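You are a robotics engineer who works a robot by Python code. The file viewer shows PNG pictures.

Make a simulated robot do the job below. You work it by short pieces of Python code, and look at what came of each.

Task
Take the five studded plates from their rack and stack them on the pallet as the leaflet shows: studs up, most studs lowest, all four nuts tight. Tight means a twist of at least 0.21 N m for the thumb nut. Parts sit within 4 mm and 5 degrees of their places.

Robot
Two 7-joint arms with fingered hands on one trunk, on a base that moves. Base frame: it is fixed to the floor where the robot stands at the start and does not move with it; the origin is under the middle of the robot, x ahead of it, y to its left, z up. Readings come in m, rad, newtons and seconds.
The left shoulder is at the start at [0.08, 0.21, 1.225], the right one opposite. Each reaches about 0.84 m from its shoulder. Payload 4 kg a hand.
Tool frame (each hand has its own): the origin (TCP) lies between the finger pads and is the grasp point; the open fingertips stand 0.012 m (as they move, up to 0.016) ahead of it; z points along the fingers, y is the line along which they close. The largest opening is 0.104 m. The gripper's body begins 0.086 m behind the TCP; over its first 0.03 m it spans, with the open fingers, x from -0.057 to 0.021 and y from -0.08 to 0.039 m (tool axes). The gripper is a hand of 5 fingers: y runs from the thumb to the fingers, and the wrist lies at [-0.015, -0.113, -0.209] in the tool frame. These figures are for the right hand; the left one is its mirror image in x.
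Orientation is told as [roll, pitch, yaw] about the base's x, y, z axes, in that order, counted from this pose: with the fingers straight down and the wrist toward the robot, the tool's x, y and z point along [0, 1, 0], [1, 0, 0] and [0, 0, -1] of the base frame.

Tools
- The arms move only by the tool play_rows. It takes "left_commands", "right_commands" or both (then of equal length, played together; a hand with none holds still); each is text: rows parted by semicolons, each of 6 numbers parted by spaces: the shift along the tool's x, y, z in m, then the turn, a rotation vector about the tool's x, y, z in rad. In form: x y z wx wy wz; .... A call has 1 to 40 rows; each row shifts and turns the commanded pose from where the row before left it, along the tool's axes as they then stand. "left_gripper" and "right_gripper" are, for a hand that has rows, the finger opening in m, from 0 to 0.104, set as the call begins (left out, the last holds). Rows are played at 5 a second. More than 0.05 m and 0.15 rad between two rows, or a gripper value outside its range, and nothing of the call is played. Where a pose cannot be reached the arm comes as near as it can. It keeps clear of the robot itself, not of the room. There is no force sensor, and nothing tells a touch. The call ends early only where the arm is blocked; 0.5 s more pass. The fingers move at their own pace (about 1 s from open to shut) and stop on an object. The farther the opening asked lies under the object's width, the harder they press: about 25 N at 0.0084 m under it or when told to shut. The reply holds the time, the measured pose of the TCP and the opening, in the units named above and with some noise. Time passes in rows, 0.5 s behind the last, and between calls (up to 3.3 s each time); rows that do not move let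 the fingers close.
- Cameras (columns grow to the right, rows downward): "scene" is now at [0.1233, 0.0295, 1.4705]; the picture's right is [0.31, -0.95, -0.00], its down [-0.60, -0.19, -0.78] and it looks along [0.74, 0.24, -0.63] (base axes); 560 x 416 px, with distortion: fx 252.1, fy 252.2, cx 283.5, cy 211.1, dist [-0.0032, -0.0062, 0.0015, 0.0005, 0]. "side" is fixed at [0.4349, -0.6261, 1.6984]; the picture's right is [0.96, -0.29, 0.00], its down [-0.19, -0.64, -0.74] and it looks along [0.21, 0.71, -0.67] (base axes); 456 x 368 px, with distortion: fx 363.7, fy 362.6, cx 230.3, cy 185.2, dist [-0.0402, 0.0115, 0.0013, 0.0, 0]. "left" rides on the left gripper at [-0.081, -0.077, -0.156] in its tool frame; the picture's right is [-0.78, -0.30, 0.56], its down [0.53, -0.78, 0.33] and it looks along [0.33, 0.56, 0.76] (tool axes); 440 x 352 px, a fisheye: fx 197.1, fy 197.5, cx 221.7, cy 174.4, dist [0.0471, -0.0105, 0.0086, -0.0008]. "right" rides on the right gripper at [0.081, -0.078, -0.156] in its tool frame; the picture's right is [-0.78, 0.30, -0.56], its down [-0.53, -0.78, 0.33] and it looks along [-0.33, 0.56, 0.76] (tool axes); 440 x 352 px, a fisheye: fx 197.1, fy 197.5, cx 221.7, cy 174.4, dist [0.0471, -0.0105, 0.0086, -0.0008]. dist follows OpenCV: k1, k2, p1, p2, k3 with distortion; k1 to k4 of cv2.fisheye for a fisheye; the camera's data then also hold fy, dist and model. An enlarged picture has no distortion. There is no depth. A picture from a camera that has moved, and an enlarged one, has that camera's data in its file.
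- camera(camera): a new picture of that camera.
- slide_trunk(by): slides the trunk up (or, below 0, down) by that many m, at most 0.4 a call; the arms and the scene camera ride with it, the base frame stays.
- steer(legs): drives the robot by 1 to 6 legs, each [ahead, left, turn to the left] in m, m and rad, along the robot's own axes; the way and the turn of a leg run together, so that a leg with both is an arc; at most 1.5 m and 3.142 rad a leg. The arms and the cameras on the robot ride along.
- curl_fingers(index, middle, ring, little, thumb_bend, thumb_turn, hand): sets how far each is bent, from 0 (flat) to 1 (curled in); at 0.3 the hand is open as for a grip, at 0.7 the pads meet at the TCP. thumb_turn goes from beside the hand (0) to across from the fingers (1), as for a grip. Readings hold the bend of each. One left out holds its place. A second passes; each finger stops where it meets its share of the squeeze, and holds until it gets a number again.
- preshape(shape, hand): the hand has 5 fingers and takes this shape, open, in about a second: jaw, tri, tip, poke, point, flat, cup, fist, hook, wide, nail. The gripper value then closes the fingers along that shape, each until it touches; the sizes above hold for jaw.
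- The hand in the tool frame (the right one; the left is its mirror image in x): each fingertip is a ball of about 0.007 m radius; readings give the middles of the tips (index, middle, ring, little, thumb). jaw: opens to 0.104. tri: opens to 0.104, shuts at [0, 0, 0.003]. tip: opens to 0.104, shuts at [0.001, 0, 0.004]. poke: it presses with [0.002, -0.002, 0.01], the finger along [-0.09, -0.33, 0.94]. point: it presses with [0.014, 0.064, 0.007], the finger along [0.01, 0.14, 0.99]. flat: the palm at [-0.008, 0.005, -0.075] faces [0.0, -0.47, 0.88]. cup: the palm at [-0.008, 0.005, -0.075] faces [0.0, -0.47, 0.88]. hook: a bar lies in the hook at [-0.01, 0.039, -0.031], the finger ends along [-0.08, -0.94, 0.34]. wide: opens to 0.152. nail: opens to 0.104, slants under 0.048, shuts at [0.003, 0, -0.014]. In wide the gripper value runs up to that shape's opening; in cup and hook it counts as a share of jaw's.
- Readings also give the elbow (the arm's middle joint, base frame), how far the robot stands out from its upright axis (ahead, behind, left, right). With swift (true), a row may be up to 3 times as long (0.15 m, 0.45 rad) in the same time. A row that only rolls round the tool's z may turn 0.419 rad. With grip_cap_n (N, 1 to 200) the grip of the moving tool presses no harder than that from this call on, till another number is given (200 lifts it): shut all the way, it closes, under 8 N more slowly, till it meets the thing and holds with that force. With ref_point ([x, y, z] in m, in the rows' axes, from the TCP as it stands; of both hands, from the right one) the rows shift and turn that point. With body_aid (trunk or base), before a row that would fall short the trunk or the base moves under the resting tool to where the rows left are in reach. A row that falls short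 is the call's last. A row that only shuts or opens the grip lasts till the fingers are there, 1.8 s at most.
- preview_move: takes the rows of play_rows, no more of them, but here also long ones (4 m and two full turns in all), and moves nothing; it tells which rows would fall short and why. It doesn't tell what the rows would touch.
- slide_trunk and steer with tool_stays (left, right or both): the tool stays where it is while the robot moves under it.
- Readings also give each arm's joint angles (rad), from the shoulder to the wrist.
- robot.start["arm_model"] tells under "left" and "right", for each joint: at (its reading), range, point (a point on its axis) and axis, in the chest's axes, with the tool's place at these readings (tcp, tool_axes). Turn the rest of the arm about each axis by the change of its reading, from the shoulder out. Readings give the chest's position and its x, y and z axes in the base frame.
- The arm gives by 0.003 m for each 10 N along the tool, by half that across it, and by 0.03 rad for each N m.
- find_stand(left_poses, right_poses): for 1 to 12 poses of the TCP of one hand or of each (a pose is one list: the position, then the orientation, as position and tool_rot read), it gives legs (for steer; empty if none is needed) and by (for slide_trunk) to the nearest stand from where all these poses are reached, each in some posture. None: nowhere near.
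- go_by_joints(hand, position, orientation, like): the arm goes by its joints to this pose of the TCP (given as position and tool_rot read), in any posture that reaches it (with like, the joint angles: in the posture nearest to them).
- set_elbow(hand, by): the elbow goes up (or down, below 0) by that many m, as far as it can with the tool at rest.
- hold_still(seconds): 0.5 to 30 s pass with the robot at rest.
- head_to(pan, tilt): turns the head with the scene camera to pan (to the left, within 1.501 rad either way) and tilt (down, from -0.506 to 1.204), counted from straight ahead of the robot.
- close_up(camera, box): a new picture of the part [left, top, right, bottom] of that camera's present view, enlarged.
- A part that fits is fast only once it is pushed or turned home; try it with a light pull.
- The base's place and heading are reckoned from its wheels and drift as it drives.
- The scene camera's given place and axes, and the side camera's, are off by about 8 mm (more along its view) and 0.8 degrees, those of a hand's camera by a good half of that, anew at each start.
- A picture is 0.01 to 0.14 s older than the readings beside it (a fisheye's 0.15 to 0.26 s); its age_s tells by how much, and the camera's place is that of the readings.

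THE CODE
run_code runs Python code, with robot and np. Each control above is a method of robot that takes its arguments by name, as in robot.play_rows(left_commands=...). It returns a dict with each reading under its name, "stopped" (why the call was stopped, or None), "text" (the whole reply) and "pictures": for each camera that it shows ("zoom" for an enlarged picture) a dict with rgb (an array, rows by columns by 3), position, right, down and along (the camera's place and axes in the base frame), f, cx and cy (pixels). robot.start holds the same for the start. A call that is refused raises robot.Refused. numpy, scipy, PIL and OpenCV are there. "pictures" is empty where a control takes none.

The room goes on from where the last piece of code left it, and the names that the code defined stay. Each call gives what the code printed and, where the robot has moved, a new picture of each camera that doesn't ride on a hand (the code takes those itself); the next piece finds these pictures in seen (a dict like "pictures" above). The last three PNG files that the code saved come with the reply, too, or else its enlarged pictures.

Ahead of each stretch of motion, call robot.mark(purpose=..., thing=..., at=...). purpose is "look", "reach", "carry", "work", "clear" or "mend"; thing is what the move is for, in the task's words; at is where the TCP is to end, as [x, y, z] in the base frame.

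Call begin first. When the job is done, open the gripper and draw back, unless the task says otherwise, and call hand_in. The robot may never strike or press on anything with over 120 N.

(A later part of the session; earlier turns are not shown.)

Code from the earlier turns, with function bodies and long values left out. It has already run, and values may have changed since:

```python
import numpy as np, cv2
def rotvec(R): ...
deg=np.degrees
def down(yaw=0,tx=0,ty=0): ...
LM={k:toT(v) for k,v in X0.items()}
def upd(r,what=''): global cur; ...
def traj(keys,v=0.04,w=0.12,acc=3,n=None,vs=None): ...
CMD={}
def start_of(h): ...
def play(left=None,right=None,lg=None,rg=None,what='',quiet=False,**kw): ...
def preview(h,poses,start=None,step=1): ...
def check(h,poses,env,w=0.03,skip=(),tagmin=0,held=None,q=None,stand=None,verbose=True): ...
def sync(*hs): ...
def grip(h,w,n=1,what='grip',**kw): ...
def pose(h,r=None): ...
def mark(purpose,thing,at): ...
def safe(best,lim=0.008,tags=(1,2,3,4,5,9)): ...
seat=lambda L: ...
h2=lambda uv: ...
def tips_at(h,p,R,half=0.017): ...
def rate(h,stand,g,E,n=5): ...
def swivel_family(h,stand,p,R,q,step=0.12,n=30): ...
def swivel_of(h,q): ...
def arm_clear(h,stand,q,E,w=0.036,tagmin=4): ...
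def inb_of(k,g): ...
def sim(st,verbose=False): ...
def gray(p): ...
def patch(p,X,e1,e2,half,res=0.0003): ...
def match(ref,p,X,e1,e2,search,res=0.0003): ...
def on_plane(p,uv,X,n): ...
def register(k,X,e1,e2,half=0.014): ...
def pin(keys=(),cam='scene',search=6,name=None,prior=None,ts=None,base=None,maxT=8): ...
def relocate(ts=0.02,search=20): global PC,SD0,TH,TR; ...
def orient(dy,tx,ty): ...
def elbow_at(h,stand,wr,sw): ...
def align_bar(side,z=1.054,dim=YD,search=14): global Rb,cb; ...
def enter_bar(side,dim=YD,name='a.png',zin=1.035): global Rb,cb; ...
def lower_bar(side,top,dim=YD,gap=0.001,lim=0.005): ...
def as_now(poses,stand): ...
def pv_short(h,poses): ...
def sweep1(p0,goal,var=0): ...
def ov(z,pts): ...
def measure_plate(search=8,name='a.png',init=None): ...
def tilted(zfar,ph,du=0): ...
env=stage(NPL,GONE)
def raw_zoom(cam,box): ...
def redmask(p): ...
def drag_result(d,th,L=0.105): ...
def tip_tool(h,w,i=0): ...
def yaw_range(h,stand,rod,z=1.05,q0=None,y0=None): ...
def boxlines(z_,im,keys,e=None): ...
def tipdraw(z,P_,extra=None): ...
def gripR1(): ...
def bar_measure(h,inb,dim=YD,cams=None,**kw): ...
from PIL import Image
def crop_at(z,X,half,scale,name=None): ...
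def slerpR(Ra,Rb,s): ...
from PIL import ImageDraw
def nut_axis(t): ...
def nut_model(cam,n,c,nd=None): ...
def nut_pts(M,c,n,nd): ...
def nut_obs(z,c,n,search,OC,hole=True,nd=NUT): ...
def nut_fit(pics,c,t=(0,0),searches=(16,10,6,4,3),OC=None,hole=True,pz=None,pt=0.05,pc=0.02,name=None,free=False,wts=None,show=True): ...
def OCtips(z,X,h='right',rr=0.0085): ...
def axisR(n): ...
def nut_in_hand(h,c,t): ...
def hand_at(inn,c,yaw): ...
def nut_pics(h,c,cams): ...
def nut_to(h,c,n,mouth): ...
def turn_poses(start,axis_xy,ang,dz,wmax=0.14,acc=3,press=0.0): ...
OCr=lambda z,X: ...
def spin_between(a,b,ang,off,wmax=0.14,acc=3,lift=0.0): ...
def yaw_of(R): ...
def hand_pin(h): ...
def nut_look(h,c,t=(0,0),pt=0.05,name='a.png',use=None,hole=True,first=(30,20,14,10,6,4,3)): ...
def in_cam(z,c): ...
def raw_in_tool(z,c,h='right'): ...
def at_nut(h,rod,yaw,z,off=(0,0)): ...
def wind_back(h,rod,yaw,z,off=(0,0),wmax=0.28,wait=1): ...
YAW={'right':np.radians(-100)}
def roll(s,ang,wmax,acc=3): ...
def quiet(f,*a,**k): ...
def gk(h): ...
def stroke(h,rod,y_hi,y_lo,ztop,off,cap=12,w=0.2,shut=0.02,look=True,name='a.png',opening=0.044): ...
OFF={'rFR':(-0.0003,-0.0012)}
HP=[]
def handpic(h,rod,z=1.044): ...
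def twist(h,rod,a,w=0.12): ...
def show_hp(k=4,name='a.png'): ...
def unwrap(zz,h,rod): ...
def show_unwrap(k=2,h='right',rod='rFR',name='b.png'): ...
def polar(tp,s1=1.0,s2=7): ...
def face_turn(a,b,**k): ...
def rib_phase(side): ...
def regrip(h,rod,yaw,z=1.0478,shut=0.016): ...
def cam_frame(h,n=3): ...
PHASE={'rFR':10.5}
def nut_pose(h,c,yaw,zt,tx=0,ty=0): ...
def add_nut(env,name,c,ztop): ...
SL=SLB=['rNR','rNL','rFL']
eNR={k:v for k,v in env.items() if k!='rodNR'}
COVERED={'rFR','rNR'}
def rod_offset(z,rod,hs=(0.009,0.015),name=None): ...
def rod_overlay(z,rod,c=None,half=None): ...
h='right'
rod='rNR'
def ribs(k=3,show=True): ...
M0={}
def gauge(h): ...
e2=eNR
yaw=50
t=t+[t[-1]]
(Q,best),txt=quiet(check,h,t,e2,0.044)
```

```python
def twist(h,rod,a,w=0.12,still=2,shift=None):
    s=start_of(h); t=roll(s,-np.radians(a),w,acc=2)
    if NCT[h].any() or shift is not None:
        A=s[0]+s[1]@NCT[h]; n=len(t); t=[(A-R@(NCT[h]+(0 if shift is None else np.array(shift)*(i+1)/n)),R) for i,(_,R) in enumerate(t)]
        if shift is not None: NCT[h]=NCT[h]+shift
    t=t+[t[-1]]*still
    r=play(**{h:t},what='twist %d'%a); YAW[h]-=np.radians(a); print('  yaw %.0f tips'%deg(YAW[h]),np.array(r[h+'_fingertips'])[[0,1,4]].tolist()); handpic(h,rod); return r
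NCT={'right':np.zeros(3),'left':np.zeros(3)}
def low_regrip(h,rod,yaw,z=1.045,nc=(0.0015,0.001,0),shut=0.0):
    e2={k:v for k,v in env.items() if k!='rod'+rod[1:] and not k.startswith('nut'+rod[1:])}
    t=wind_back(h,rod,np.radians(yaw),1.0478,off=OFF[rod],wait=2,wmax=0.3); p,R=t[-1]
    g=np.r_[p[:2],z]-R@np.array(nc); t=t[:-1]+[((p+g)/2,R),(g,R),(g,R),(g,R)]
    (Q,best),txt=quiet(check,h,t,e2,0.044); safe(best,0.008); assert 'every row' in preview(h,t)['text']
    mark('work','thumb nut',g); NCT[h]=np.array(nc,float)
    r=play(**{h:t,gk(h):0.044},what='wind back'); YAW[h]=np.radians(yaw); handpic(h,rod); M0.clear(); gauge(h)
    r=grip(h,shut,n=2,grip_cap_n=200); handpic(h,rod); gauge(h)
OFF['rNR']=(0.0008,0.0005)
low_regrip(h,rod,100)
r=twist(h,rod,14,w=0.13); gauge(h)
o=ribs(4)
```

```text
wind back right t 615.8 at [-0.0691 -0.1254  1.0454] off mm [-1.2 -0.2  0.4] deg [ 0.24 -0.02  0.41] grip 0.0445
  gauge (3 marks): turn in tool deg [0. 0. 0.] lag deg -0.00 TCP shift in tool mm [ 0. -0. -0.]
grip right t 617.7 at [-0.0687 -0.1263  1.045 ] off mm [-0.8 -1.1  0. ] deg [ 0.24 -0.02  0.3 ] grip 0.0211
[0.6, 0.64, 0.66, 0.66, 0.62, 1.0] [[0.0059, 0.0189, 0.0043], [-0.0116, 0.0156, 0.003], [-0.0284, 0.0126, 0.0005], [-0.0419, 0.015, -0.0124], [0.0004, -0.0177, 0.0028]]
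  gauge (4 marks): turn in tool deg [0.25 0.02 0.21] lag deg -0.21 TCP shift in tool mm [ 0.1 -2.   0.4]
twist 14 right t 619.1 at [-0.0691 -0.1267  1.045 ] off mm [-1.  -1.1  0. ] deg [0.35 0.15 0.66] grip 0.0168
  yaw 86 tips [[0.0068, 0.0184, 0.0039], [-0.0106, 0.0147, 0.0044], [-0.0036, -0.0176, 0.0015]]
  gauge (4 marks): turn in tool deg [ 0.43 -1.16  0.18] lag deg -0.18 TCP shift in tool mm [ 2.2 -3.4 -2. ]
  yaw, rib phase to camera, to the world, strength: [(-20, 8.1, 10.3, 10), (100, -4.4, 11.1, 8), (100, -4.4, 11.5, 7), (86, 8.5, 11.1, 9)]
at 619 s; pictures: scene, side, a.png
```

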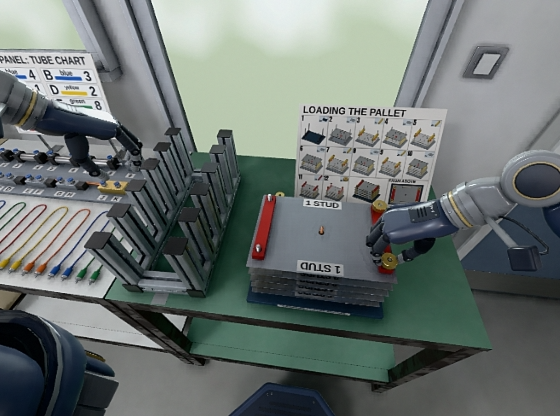

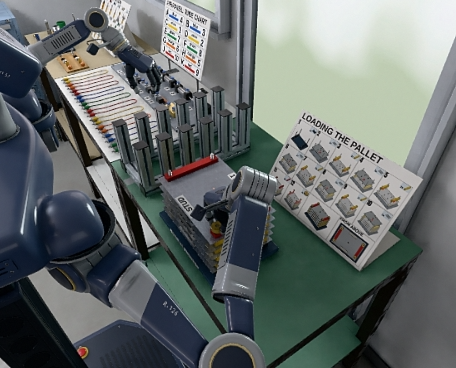

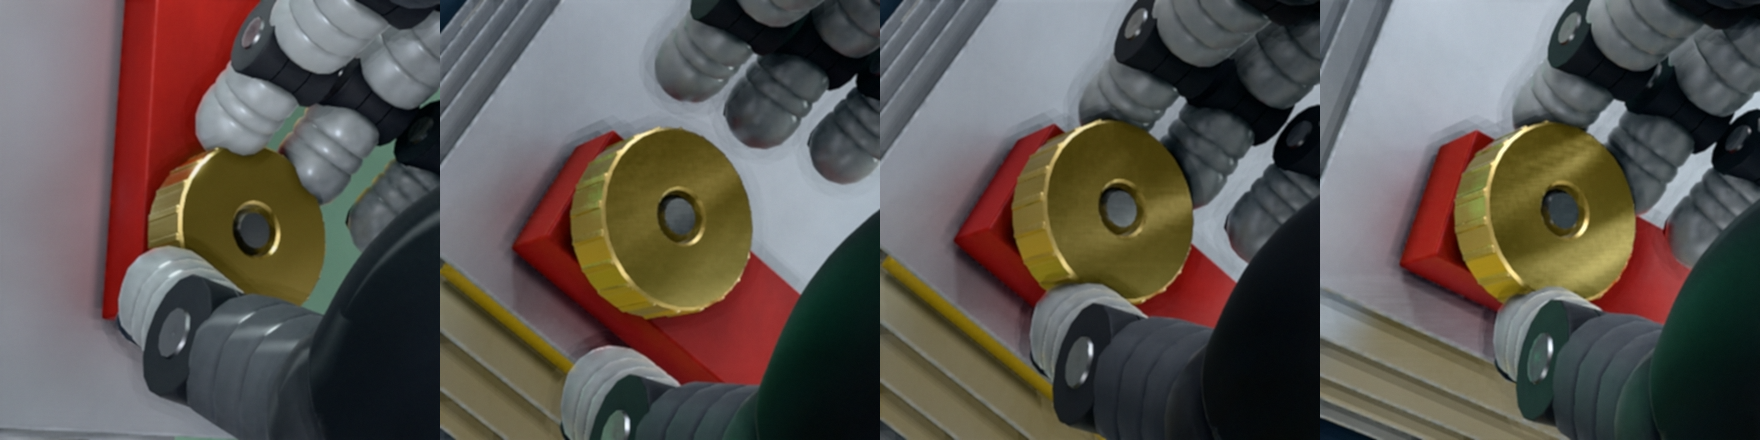

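```python
def steps(n,a=14):
    for i in range(n):
        r=twist(h,rod,a,w=0.13); gauge(h); o=ribs(2,show=False)
        turned=(o[0][2]-o[1][2]+2)%18-2; print('  nut turned %.1f'%turned)
        if turned<2.5: break
    show_hp(4)
steps(3)
```

```text
twist 14 right t 620.5 at [-0.0642 -0.1289  1.0439] off mm [ 4.2 -3.1 -1.1] deg [ 0.18 -0.36  0.22] grip 0.0157
  yaw 72 tips [[0.0068, 0.0184, 0.0039], [-0.0112, 0.0109, 0.002], [-0.0016, -0.0159, 0.0019]]
  gauge (5 marks): turn in tool deg [-0.15 -0.27  0.37] lag deg -0.37 TCP shift in tool mm [-4.4 -1.7  2.4]
  yaw, rib phase to camera, to the world, strength: [(86, 8.5, 11.1, 9), (72, 4.2, 11.5, 10)]
  nut turned -0.4
at 621 s; pictures: scene, side, a.png
```

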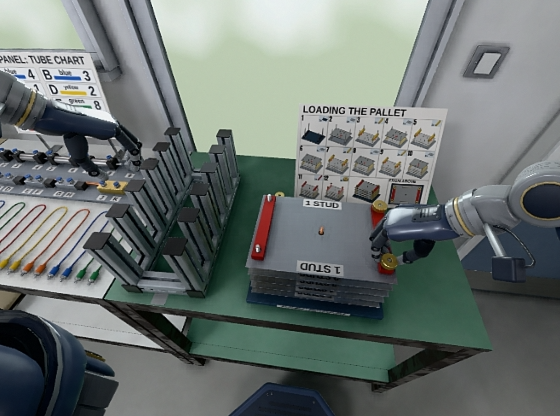

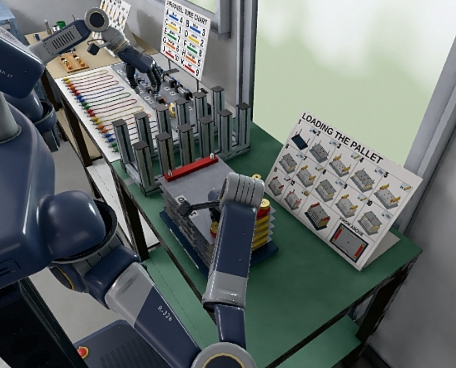

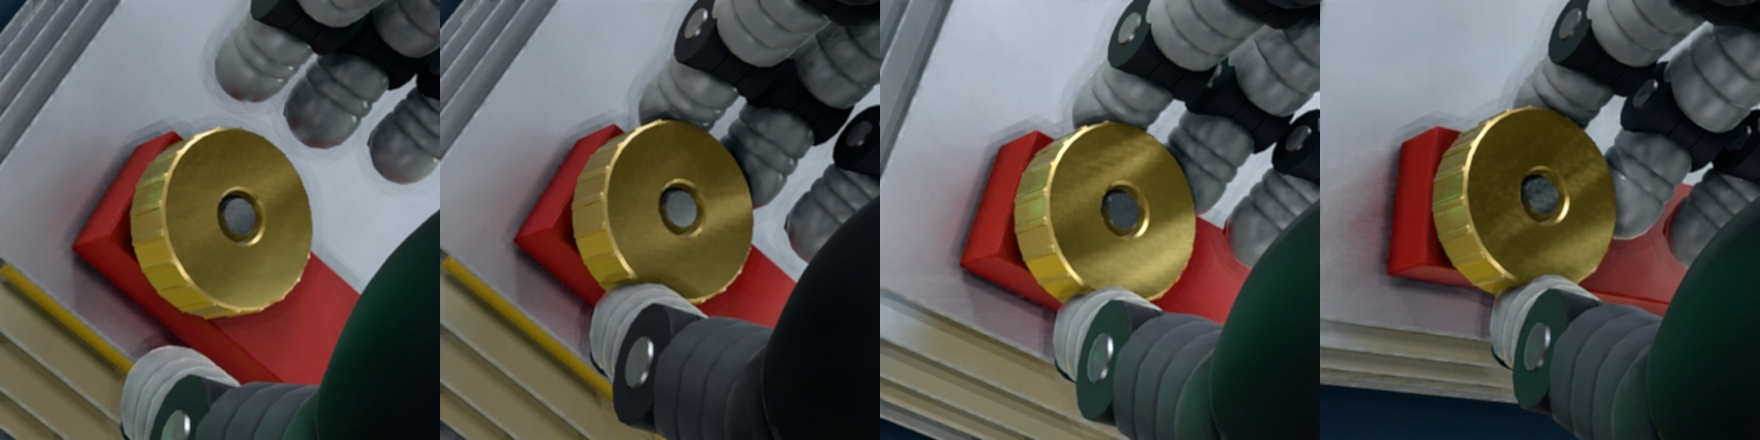

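```python
mark('work','thumb nut',start_of(h)[0])
r=upd(robot.preshape(shape='tri',hand='right'),'tri'); print(r['right_fingertips'],r['right_bend'],pose(h)[0],start_of(h)[0])
def move_round(h,rod,yaw,z,nc,w=0.14):
    s=start_of(h); R=down(np.radians(yaw)); g=(np.r_[LM[rod][:2]+OFF[rod],z]-R@np.array(nc),R)
    return spin_between(s,g,np.radians(yaw)-YAW[h],np.array(nc,float),wmax=w,acc=2)
OFF['rNR']=(0.001,0.001); nc=(0.0,0.001,0)
t=move_round(h,rod,35,1.0458,nc); t=t+[t[-1]]*2
r=play(right=t,rg=0.044,what='round'); YAW[h]=np.radians(35); NCT[h]=np.array(nc,float); print(r['right_fingertips'],r['right_shape'])
handpic(h,rod); M0.clear(); gauge(h); show_hp(2)
```

```text
[[0.0086, 0.0552, 0.0046], [-0.0091, 0.0572, 0.0055], [-0.0239, -0.0095, -0.0514], [-0.0361, -0.0087, -0.0573], [-0.0005, -0.0573, 0.0025]] [0.32, 0.32, 0.93, 0.93, 0.34, 0.98] [-0.06887159 -0.12653552  1.0434    ] [-0.06840215 -0.1258745   1.045     ]
round right t 623.4 at [-0.0694 -0.1238  1.0453] off mm [ 0.8  0.8 -0.5] deg [ 0.34 -0.18  0.44] grip 0.0439
[[0.0081, 0.029, 0.0045], [-0.009, 0.0291, 0.0038], [-0.0254, -0.007, -0.0548], [-0.0361, -0.008, -0.0612], [0.0, -0.0299, 0.0026]] tri
  gauge (13 marks): turn in tool deg [0. 0. 0.] lag deg -0.00 TCP shift in tool mm [ 0. -0. -0.]
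at 623 s; pictures: scene, side, a.png
```

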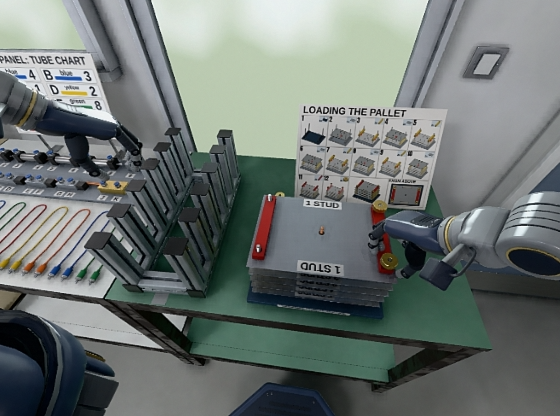

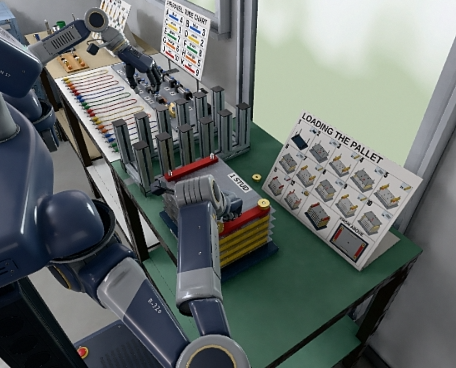

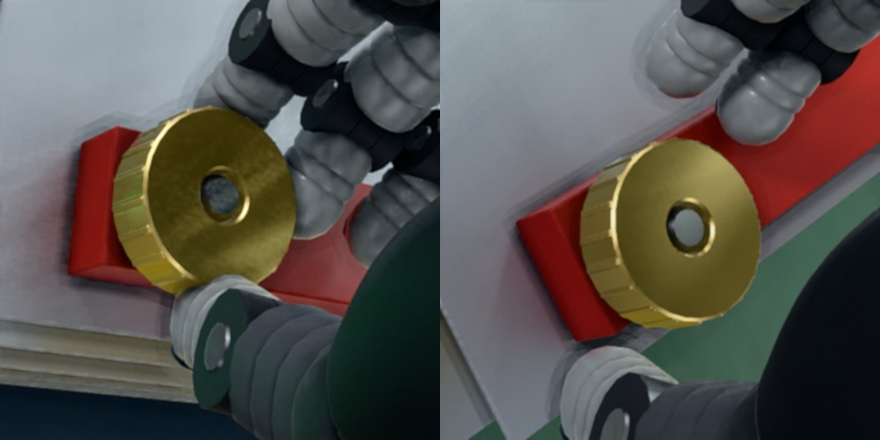

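```python
r=grip(h,0.0,n=3,grip_cap_n=200); handpic(h,rod); gauge(h); o=ribs(2,show=False)
r=twist(h,rod,12,w=0.13); gauge(h); o=ribs(2,show=False)
r=twist(h,rod,7,w=0.13); gauge(h); o=ribs(2,show=False)
show_hp(4)
```

```text
grip right t 626.3 at [-0.0703 -0.1251  1.0451] off mm [-0.2 -0.6 -0.7] deg [ 0.26 -0.17  0.49] grip 0.0191
[0.63, 0.63, 1.0, 1.0, 0.6, 1.0] [[0.0089, 0.0165, 0.0038], [-0.008, 0.0162, 0.0043], [-0.0246, -0.0049, -0.0654], [-0.0374, -0.0049, -0.0703], [-0.0003, -0.0205, 0.0028]]
  gauge (12 marks): turn in tool deg [ 0.14  0.05 -0.09] lag deg 0.09 TCP shift in tool mm [-0.8 -0.7 -0.3]
  yaw, rib phase to camera, to the world, strength: [(35, 7.8, 11.3, 12), (35, 7.1, 11.0, 12)]
twist 12 right t 627.6 at [-0.0721 -0.1228  1.045 ] off mm [-1.9  1.5 -0.8] deg [0.32 0.14 0.86] grip 0.0176
  yaw 23 tips [[0.0095, 0.0139, 0.0026], [-0.0091, 0.0168, 0.0038], [0.0026, -0.0187, 0.0025]]
  gauge (14 marks): turn in tool deg [ 0.31  0.1  -0.28] lag deg 0.28 TCP shift in tool mm [ 2.4 -0.4 -0.2]
  yaw, rib phase to camera, to the world, strength: [(35, 7.1, 11.0, 12), (23, 2.2, 11.3, 15)]
twist 7 right t 628.7 at [-0.0717 -0.1226  1.0452] off mm [-1.5  1.6 -0.6] deg [0.41 0.24 0.59] grip 0.017
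  yaw 16 tips [[0.008, 0.0139, 0.0037], [-0.0073, 0.0176, 0.0038], [0.0008, -0.0188, 0.0028]]
  gauge (15 marks): turn in tool deg [ 0.45  0.39 -0.19] lag deg 0.19 TCP shift in tool mm [ 2.1 -0.4 -0.6]
  yaw, rib phase to camera, to the world, strength: [(23, 2.2, 11.3, 15), (16, 7.9, 10.0, 11)]
at 629 s; pictures: scene, side, a.png
```

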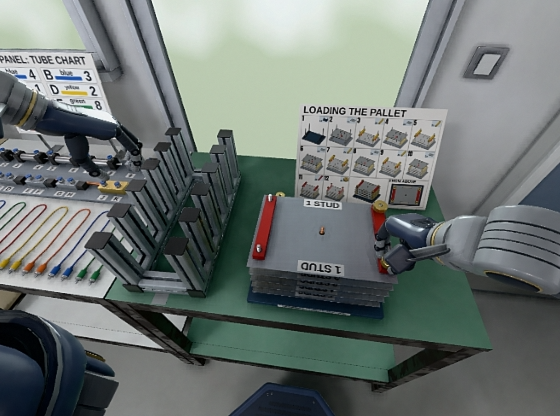

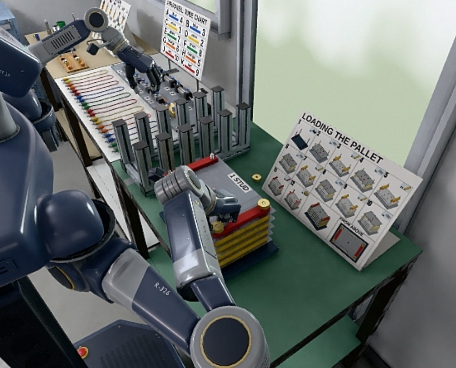

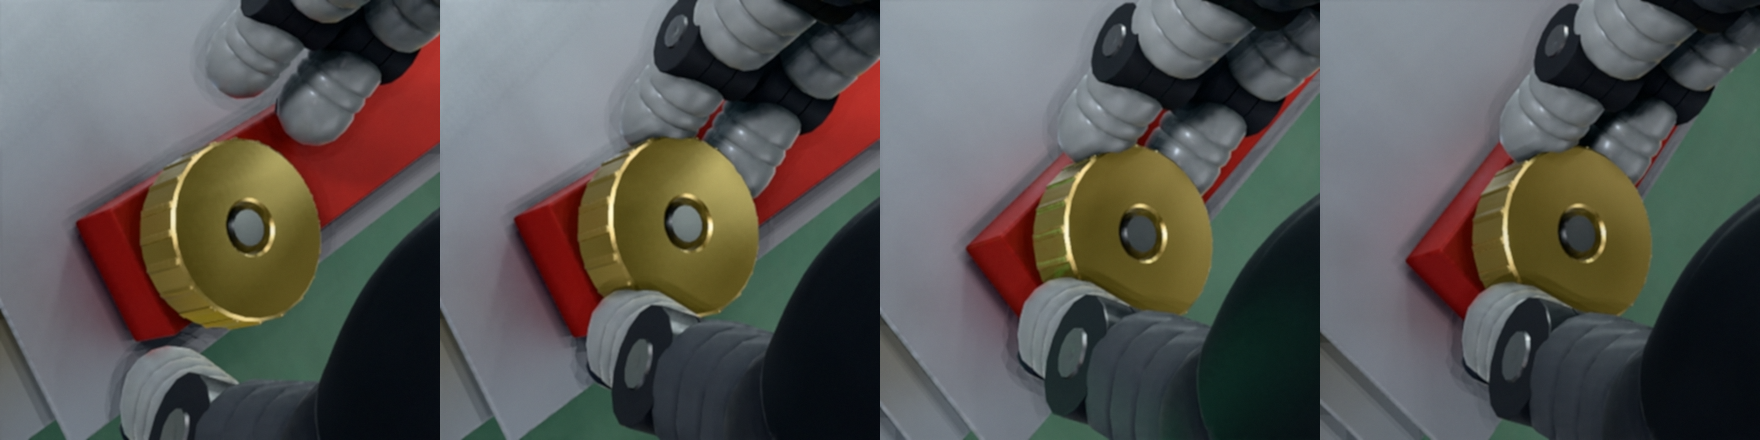

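```python
print(len(HP),[round(float(deg(y))) for y,_ in HP])
N=len(HP); W=Image.new('RGB',(220*8,260*((N+7)//8)))
for i,(y,zz) in enumerate(HP):
    im=Image.fromarray(zz['rgb']).crop((110,180,330,440)); d=ImageDraw.Draw(im); d.text((4,4),'%d: %d'%(i,round(deg(y))),fill=(255,255,255)); d.line([(90,120),(90,260)],fill=(255,0,255)); d.line([(40,175),(140,175)],fill=(255,0,255))
    W.paste(im,(220*(i%8),260*(i//8)))
W.save('a.png')
```

```text
32 [100, 46, 1, -44, -107, 110, 110, 47, 20, 12, 12, 177, 177, -12, -34, -57, -79, 50, 50, 36, 22, 8, -6, -20, 100, 100, 86, 72, 35, 35, 23, 16]
at 629 s; pictures: a.png
```

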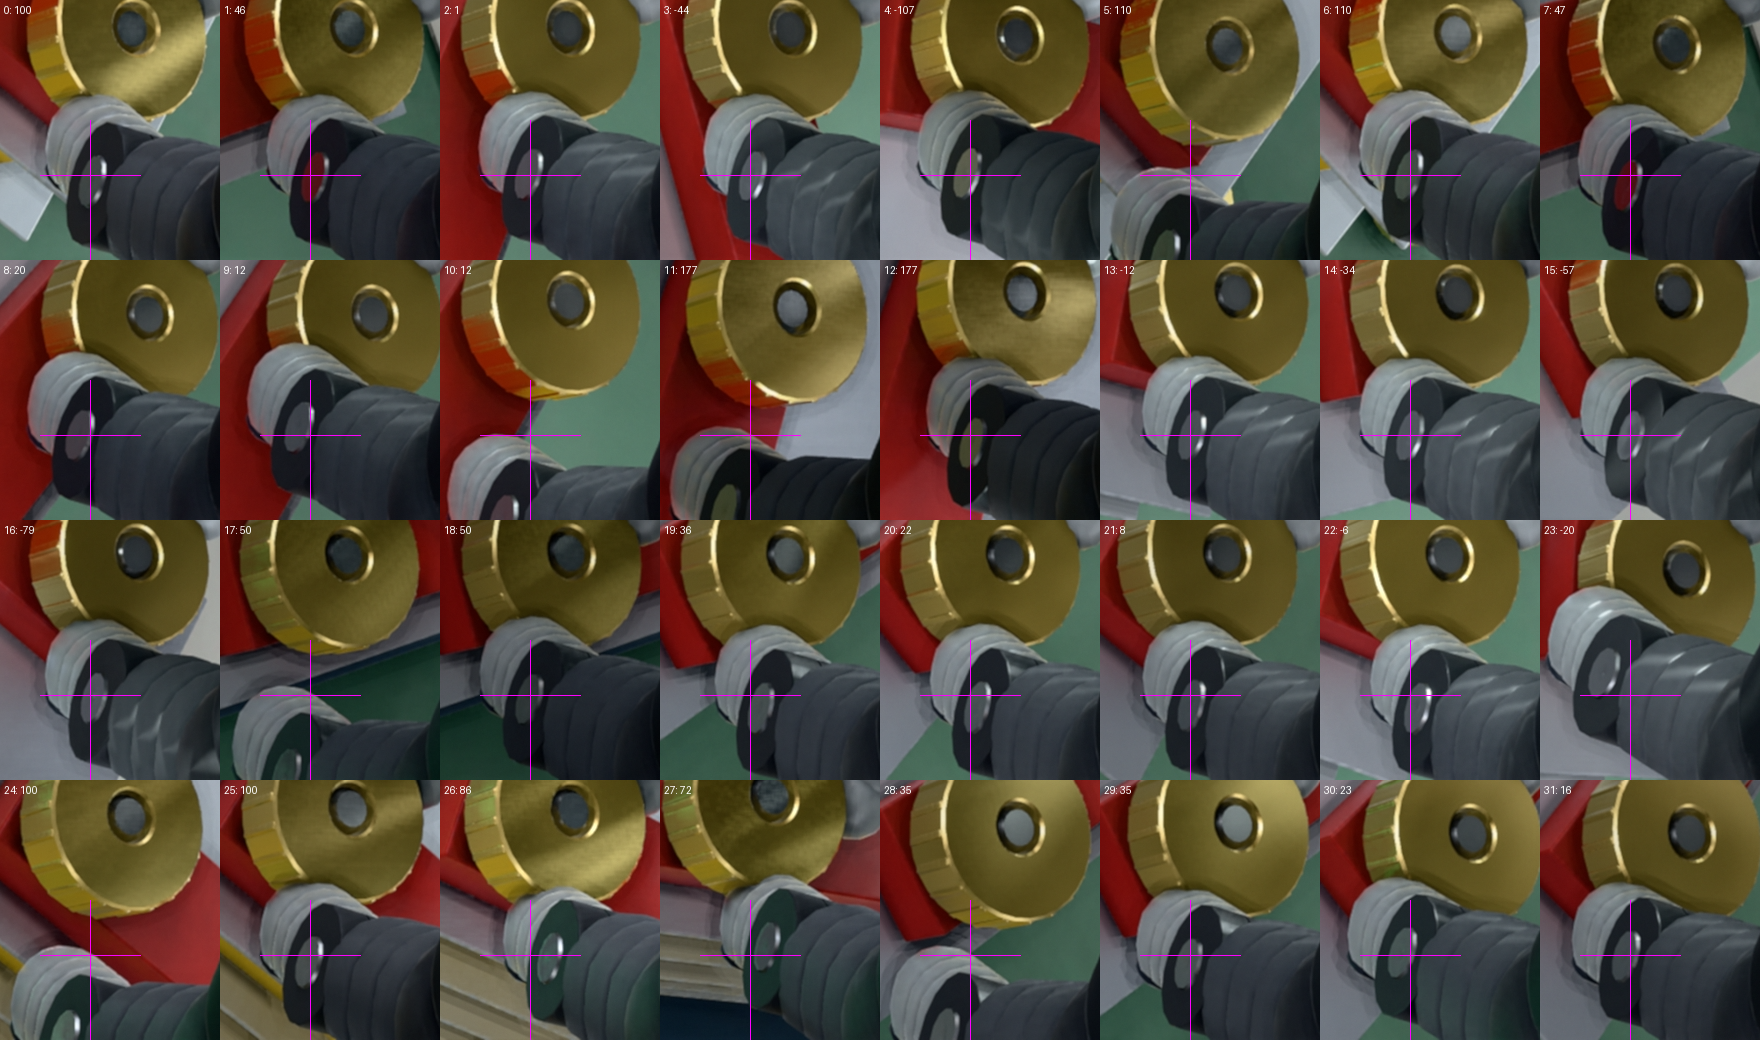

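```python
r=twist(h,rod,25,w=0.14); gauge(h); o=ribs(3)
```

```text
twist 25 right t 630.6 at [-0.0619 -0.1172  1.0485] off mm [8.4 6.6 2.7] deg [ 0.67 -0.92  0.44] grip 0.0065
time_s: 630.6
left_position: [0.4771, 0.4583, 1.1553]
left_tool_rot: [0.051, 0.0, -0.496]
left_grip_width: 0.0351
left_shape: jaw
left_bend: [0.56, 0.56, 0.56, 0.56, 0.56, 1.0]
left_fingertips: [[-0.0059, 0.025, 0.0044], [0.0093, 0.0252, 0.0037], [0.0278, 0.0256, 0.0002], [0.0419, 0.0275, -0.0118], [-0.0006, -0.0257, 0.0019]]
left_joint angles: [1.529, 1.768, -1.196, 1.581, 2.133, -1.381, -0.646]
left_elbow: [0.0911, 0.4878, 1.2649]
right_position: [0.5752, -0.0475, 1.0485]
right_tool_rot: [0.014, -0.014, 0.151]
right_grip_width: 0.0065
right_shape: tri
right_bend: [0.71, 0.66, 1.0, 1.0, 0.71, 0.97]
right_fingertips: [[0.0064, 0.0068, 0.0028], [-0.0142, 0.0113, 0.0054], [-0.0242, -0.0051, -0.0654], [-0.0374, -0.0049, -0.0703], [0.011, 0.0029, -0.0023]]
right_joint angles: [0.876, 1.742, -1.396, 2.36, 1.152, -1.599, 1.637]
right_elbow: [0.5444, -0.3806, 1.2605]
right joints allow a turn about the tool's z of: [1.396, -4.363]
trunk travel left (down, up): [-0.59, 0.25]
robot x, y, heading: [0.1687, -0.0198, 0.293]
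stands out: [0.501, 0.27, 0.567, 0.508]
chest position: [0.1734, -0.0154, 1.2123]
chest axes: [[0.9571, 0.2897, -0.0047], [-0.2897, 0.9571, -0.0027], [0.0037, 0.0039, 1.0]]
head pan, tilt: [0.122, 0.85]
Traceback (most recent call last):
  File "code261", line 1, in <module>
    r=twist(h,rod,25,w=0.14); gauge(h); o=ribs(3)
  File "code256", line 7, in twist
    r=play(**{h:t},what='twist %d'%a); YAW[h]-=np.radians(a); print('  yaw %.0f tips'%deg(YAW[h]),np.array(r[h+'_fingertips'])[[0,1,4]].tolist()); handpic(h,rod); return r
RuntimeError: move fell short
at 631 s; pictures: scene, side
```

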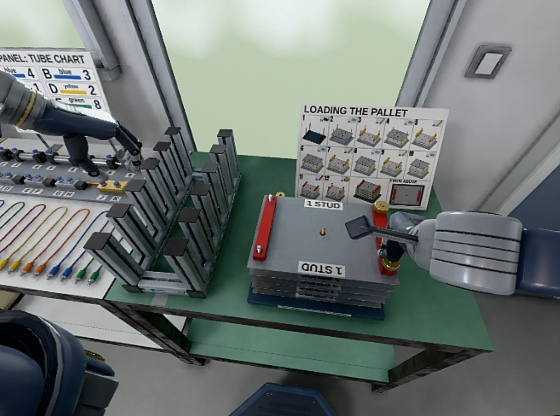

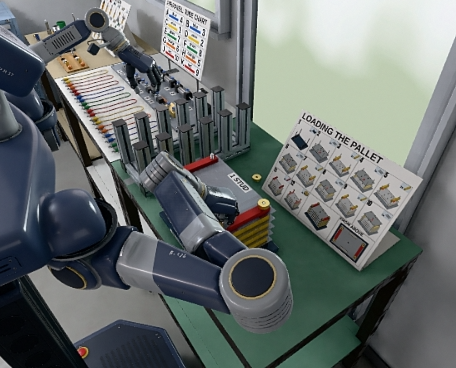

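```python
YAW[h]-=np.radians(25); handpic(h,rod); A_=cam_frame(h,1)
print(start_of(h)[0],deg(yaw_of(start_of(h)[1])),CMD.keys())
mark('mend','thumb nut',np.r_[LM[rod][:2],1.046])
r=upd(robot.play_rows(right_commands='0 0 0 0 0 0; 0 0 0 0 0 0; 0 0 0 0 0 0',right_gripper=0.046),'open'); print(pose(h)[0],r['right_fingertips'],r['chest position'])
handpic(h,rod); B_=cam_frame(h,1)
dr=rotvec(A_[1]@B_[1].T); print('held minus free: turn deg',deg(dr).round(2),'shift mm',((A_[0]-B_[0])*1000).round(1))
o=ribs(3); b=pin([k for k in SLB if k not in COVERED])
```

```text
[-0.06189033 -0.11718287  1.0485    ] -8.56040554084493 dict_keys([])
[-0.06924149 -0.12401298  1.0452    ] [[0.0084, 0.0295, 0.0041], [-0.0072, 0.0297, 0.0036], [-0.0245, -0.0073, -0.0552], [-0.0366, -0.0085, -0.062], [0.0003, -0.0312, 0.0027]] [0.1701, -0.0194, 1.2136]
held minus free: turn deg [ 0.55 -0.7   0.15] shift mm [4.8 3.6 2.4]
  yaw, rib phase to camera, to the world, strength: [(16, 7.9, 10.0, 11), (-9, 1.7, 11.7, 6), (-9, -1.7, 11.3, 13)]
scene pinned by 18 of 18; shift mm [-0.2  0.   0.3] deg [-0.01 -0.01  0.  ] []
at 632 s; pictures: scene, side, a.png
```

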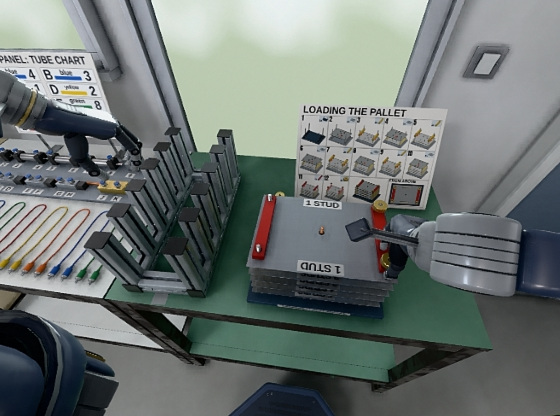

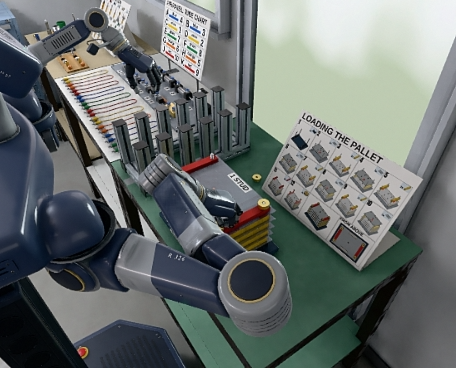

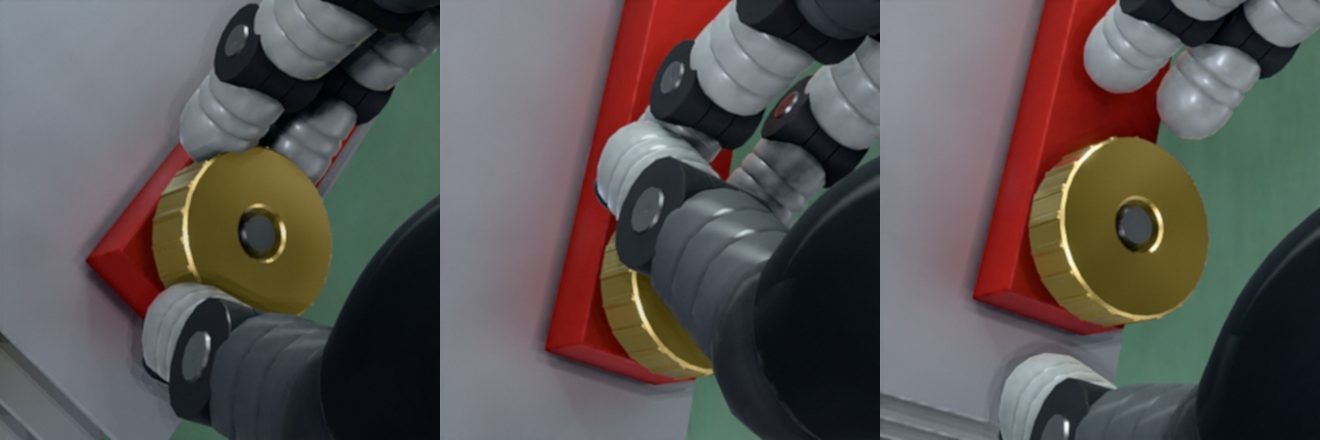

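```python
sync('right'); s=start_of(h); g=(s[0]+s[1]@[-0.002,0,0.0],s[1]); NCT[h]=np.array([0.0015,-0.0005,0])
mark('work','thumb nut',g[0])
r=play(right=[g]*3,what='centre'); M0.clear(); gauge(h); handpic(h,rod)
r=grip(h,0.0,n=10,grip_cap_n=200); handpic(h,rod); gauge(h); o=ribs(2,show=False)
for i in range(2):
    r=twist(h,rod,3,w=0.1); gauge(h); o=ribs(2,show=False)
show_hp(4)
```

```text
centre right t 633.0 at [-0.0709 -0.1253  1.0448] off mm [-1.3  0.7 -0.4] deg [0. 0. 0.] grip 0.0457
  gauge (13 marks): turn in tool deg [0. 0. 0.] lag deg -0.00 TCP shift in tool mm [ 0. -0. -0.]
grip right t 636.2 at [-0.0698 -0.1258  1.044 ] off mm [-0.3  0.2 -1.2] deg [ 0.   -0.   -0.11] grip 0.0164
[0.63, 0.64, 1.0, 1.0, 0.6, 1.0] [[0.0105, 0.0154, 0.0058], [-0.0094, 0.0158, 0.0042], [-0.0249, -0.0049, -0.0659], [-0.0371, -0.0047, -0.071], [0.0007, -0.0193, 0.0033]]
  gauge (13 marks): turn in tool deg [-0.08  0.03  0.11] lag deg -0.11 TCP shift in tool mm [-0.3  0.5  0.2]
  yaw, rib phase to camera, to the world, strength: [(-9, -2.3, 11.3, 13), (-9, -2.1, 11.3, 15)]
twist 3 right t 637.3 at [-0.0696 -0.1245  1.0453] off mm [0.  1.5 0.1] deg [ 0.03 -0.12  0.42] grip 0.0163
  yaw -12 tips [[0.0088, 0.0149, 0.005], [-0.0094, 0.0158, 0.0042], [-0.0003, -0.0191, 0.0026]]
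  gauge (12 marks): turn in tool deg [-0.11  0.08 -0.14] lag deg 0.14 TCP shift in tool mm [ 0.3  0.4 -0.1]
  yaw, rib phase to camera, to the world, strength: [(-9, -2.1, 11.3, 15), (-12, 0.6, 11.4, 14)]
twist 3 right t 638.4 at [-0.0695 -0.124   1.0454] off mm [0.2 2.  0.2] deg [ 0.11 -0.03  0.33] grip 0.0157
  yaw -15 tips [[0.0088, 0.0149, 0.005], [-0.0094, 0.0158, 0.0042], [-0.0017, -0.0193, 0.0025]]
  gauge (12 marks): turn in tool deg [ 0.02  0.13 -0.28] lag deg 0.28 TCP shift in tool mm [ 0.9  0.4 -0.1]
  yaw, rib phase to camera, to the world, strength: [(-12, 0.6, 11.4, 14), (-15, 3.9, 11.5, 15)]
at 638 s; pictures: scene, side, a.png
```

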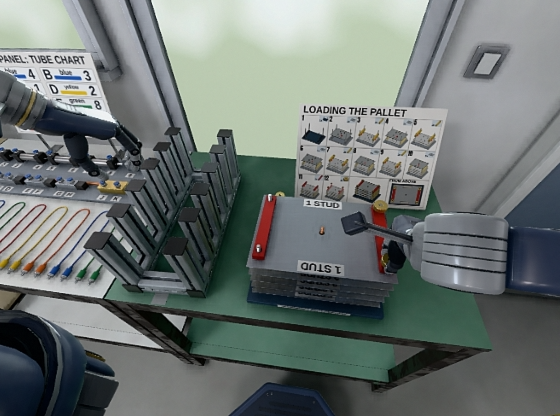

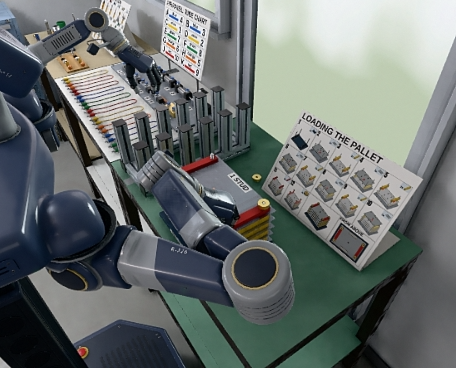

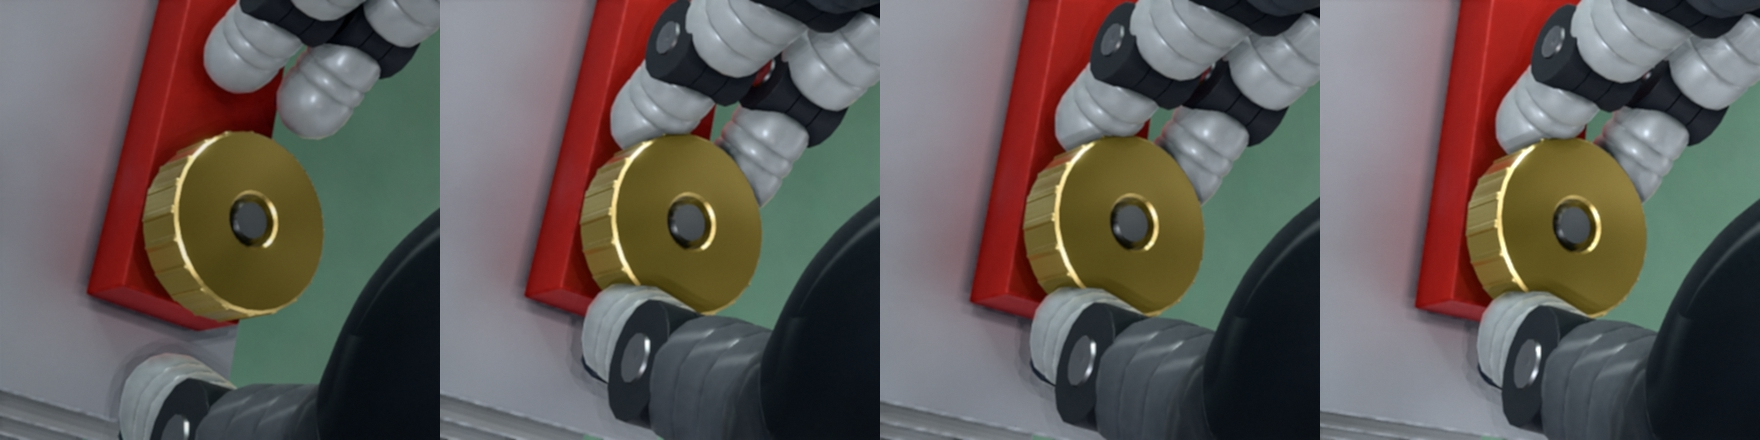

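```python
for i in range(2):
    r=twist(h,rod,3,w=0.1,shift=np.array([0.0009,0,0])); rv,tc=gauge(h); o=ribs(2,show=False)
    if abs(tc[0])>0.003: break
show_hp(4)
```

```text
twist 3 right t 639.7 at [-0.0703 -0.1245  1.0452] off mm [-0.3  2.4  0. ] deg [ 0.24 -0.01  0.29] grip 0.0158
  yaw -18 tips [[0.008, 0.0144, 0.0046], [-0.0101, 0.017, 0.0038], [-0.0023, -0.0184, 0.0028]]
  gauge (12 marks): turn in tool deg [ 0.1   0.3  -0.19] lag deg 0.19 TCP shift in tool mm [ 2.1  0.4 -0.3]
  yaw, rib phase to camera, to the world, strength: [(-15, 3.9, 11.5, 15), (-18, 6.7, 11.2, 15)]
twist 3 right t 641.0 at [-0.0707 -0.1257  1.0448] off mm [-0.2  2.  -0.4] deg [0.28 0.26 0.54] grip 0.0156
  yaw -21 tips [[0.0106, 0.0141, 0.0037], [-0.0104, 0.0158, 0.0038], [-0.002, -0.0185, 0.0028]]
  gauge (12 marks): turn in tool deg [ 0.14  0.32 -0.48] lag deg 0.48 TCP shift in tool mm [ 1.6  0.6 -0.2]
  yaw, rib phase to camera, to the world, strength: [(-18, 6.7, 11.2, 15), (-21, 8.8, 10.9, 14)]
at 641 s; pictures: scene, side, a.png
```

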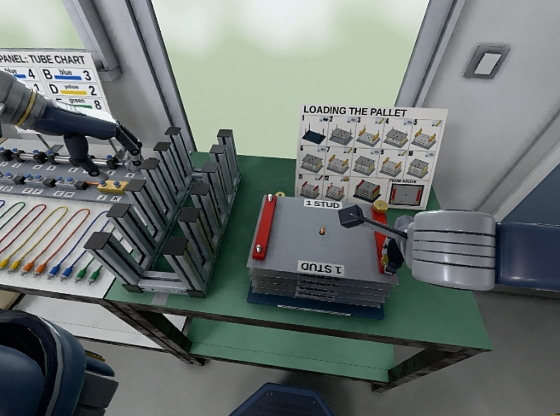

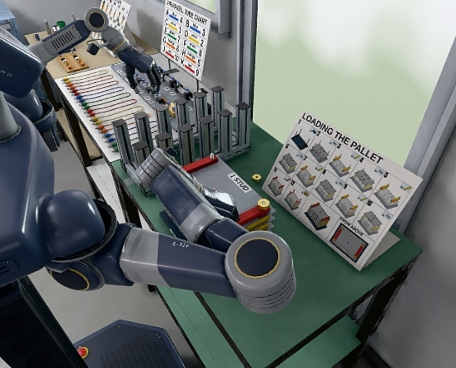

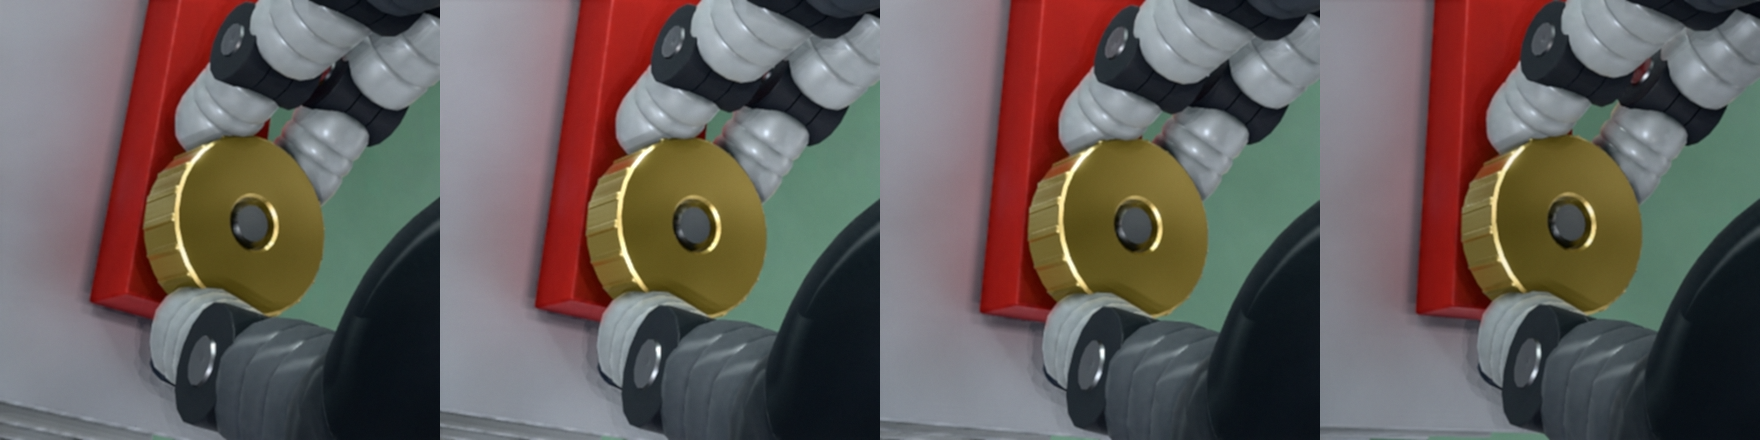

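```python
r=twist(h,rod,4,w=0.1); rv,tc=gauge(h); o=ribs(2,show=False)
def let_go(h,w=0.046):
    A_=cam_frame(h,1); mark('clear','thumb nut',start_of(h)[0])
    r=play(**{h:[start_of(h)]*3,gk(h):w},what='let go'); B_=cam_frame(h,1); gauge(h)
    dr=rotvec(A_[1]@B_[1].T); print('held minus free: turn deg',deg(dr).round(2),'shift mm',((A_[0]-B_[0])*1000).round(1),A_[2],B_[2],'TWIST N m %.2f'%(dr[2]/0.03))
    handpic(h,rod); return ribs(3)
o=let_go(h)
```

```text
twist 4 right t 642.2 at [-0.071  -0.1265  1.0436] off mm [-0.2  1.1 -1.6] deg [ 0.05 -0.02  0.36] grip 0.0152
  yaw -25 tips [[0.0106, 0.0141, 0.0037], [-0.0075, 0.0174, 0.0043], [-0.002, -0.0185, 0.0028]]
  gauge (12 marks): turn in tool deg [ 0.17  0.03 -0.64] lag deg 0.64 TCP shift in tool mm [ 0.7  1.  -0.2]
  yaw, rib phase to camera, to the world, strength: [(-21, 8.8, 10.9, 14), (-25, -5.3, 10.7, 15)]
let go right t 644.5 at [-0.0722 -0.1283  1.0439] off mm [-1.4 -0.7 -1.3] deg [ 0.02  0.05 -0.04] grip 0.0472
  gauge (12 marks): turn in tool deg [ 0.09 -0.01  0.12] lag deg -0.12 TCP shift in tool mm [-1.3  0.2 -0.8]
held minus free: turn deg [0.06 0.06 0.76] shift mm [ 0.3  0.9 -0.5] [12] [12] TWIST N m 0.44
  yaw, rib phase to camera, to the world, strength: [(-21, 8.8, 10.9, 14), (-25, -5.3, 10.7, 15), (-25, -5.1, 11.3, 14)]
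at 645 s; pictures: scene, side, a.png
```

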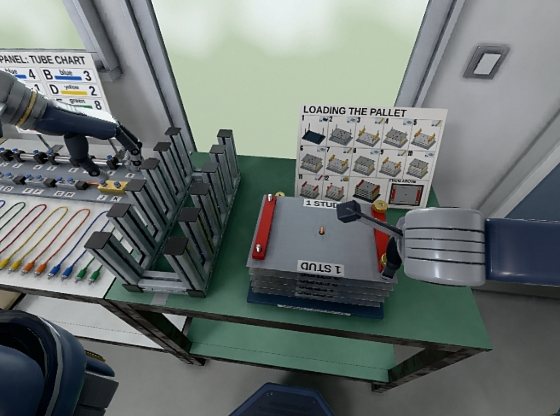

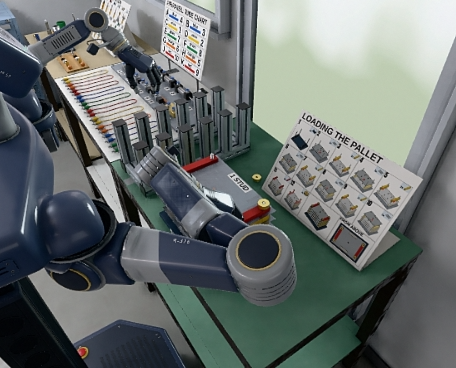

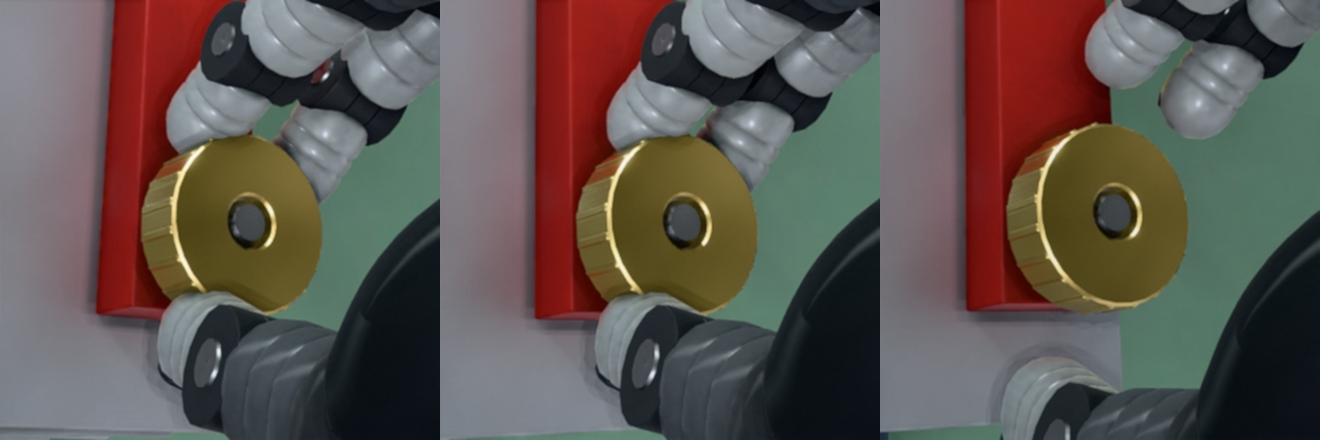

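```python
def nut_cam(zz,rod,ztop=1.0468):
    (c,t),_=quiet(nut_fit,[zz],np.r_[LM[rod][:2],ztop],searches=(30,20,12,8,5,3),pt=0.01,OC=None); return in_cam(zz,c)
zref=HP[-9][1]; print([round(float(deg(y))) for y,_ in HP[-10:]])
idx=[i for i,(y,_) in enumerate(HP) if round(float(deg(y)))==-9]; print(idx); zref=HP[idx[-2]][1]
Z2T={'right':down(HP[idx[-2]][0]).T@np.array([zref['right'],zref['down'],zref['along']]).T}; DREF={'right':nut_cam(zref,'rNR')}
print('reference by the camera calibration',(Z2T['right']@DREF['right']+[0.081,-0.078,-0.156]).round(4))
def nut_tool(h,rod,zz=None,ztop=1.0468):
    zz=zz or handpic(h,rod); return Z2T[h]@(nut_cam(zz,rod,ztop)-DREF[h])+[0,-0.001,-0.002]
for i in idx[-3:]+[len(HP)-2,len(HP)-1]: print(i,nut_tool('right','rNR',HP[i][1]).round(4))
add_nut(env,'nutNR',LM['rNR'],1.0468); PHASE['rNR']=11.3
s0=start_of(h); Rg=down(np.radians(12)); g=np.r_[LM['rFR'][:2]+[0.0005,0.0],1.0455]
keys=[s0,(s0[0]+[0,0,0.018],s0[1]),(s0[0]+[0.02,0,0.033],slerpR(s0[1],Rg,0.15)),(g+[-0.02,0,0.033],slerpR(s0[1],Rg,0.85)),(g+[0,0,0.018],Rg),(g,Rg)]
t=traj(keys,v=0.022,acc=3); t=t+[t[-1]]*2
e3={k:v for k,v in env.items() if k not in('rodFR','rodNR')}
Q,best=check(h,t,e3,0.046); safe(best,0.008); assert 'every' in pv_short(h,t)
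mark('reach','thumb nut',g)
r=play(right=t,what='to FR'); YAW[h]=np.radians(12); rod='rFR'
print(nut_tool(h,rod).round(4)); o=ribs(1); show_hp(2)
```

```text
[-9, -9, -9, -9, -12, -15, -18, -21, -25, -25]
[32, 33, 34, 35]
reference by the camera calibration [-0.0027 -0.0064 -0.0016]
33 [-0.0016 -0.001  -0.0014]
34 [ 0.    -0.001 -0.002]
35 [ 0.0003 -0.0015 -0.002 ]
40 [ 0.0009 -0.0018 -0.0017]
41 [ 0.0029 -0.001  -0.0013]
right 14 rows; ik err 0.0000 at 0; joint margin 0.23 at 0; self 0.115; {0: (0.003, 'redR', 13), 1: (0.029, 'nutFR_0', 11), 2: (0.102, 'nutFR_0', 11), 3: (0.156, 'nutNR_1', 11), 4: (0.157, 'nutNR_2', 11), 5: (0.238, 'nutNR_1', 13)}
to FR right t 647.4 at [ 0.0679 -0.1236  1.0464] off mm [-1.8  1.3  0.9] deg [-0.17  0.26  0.06] grip 0.0472
[-0.0016 -0.0003  0.0009]
  yaw, rib phase to camera, to the world, strength: [(12, -4.6, 11.0, 14)]
at 647 s; pictures: scene, side, a.png
```

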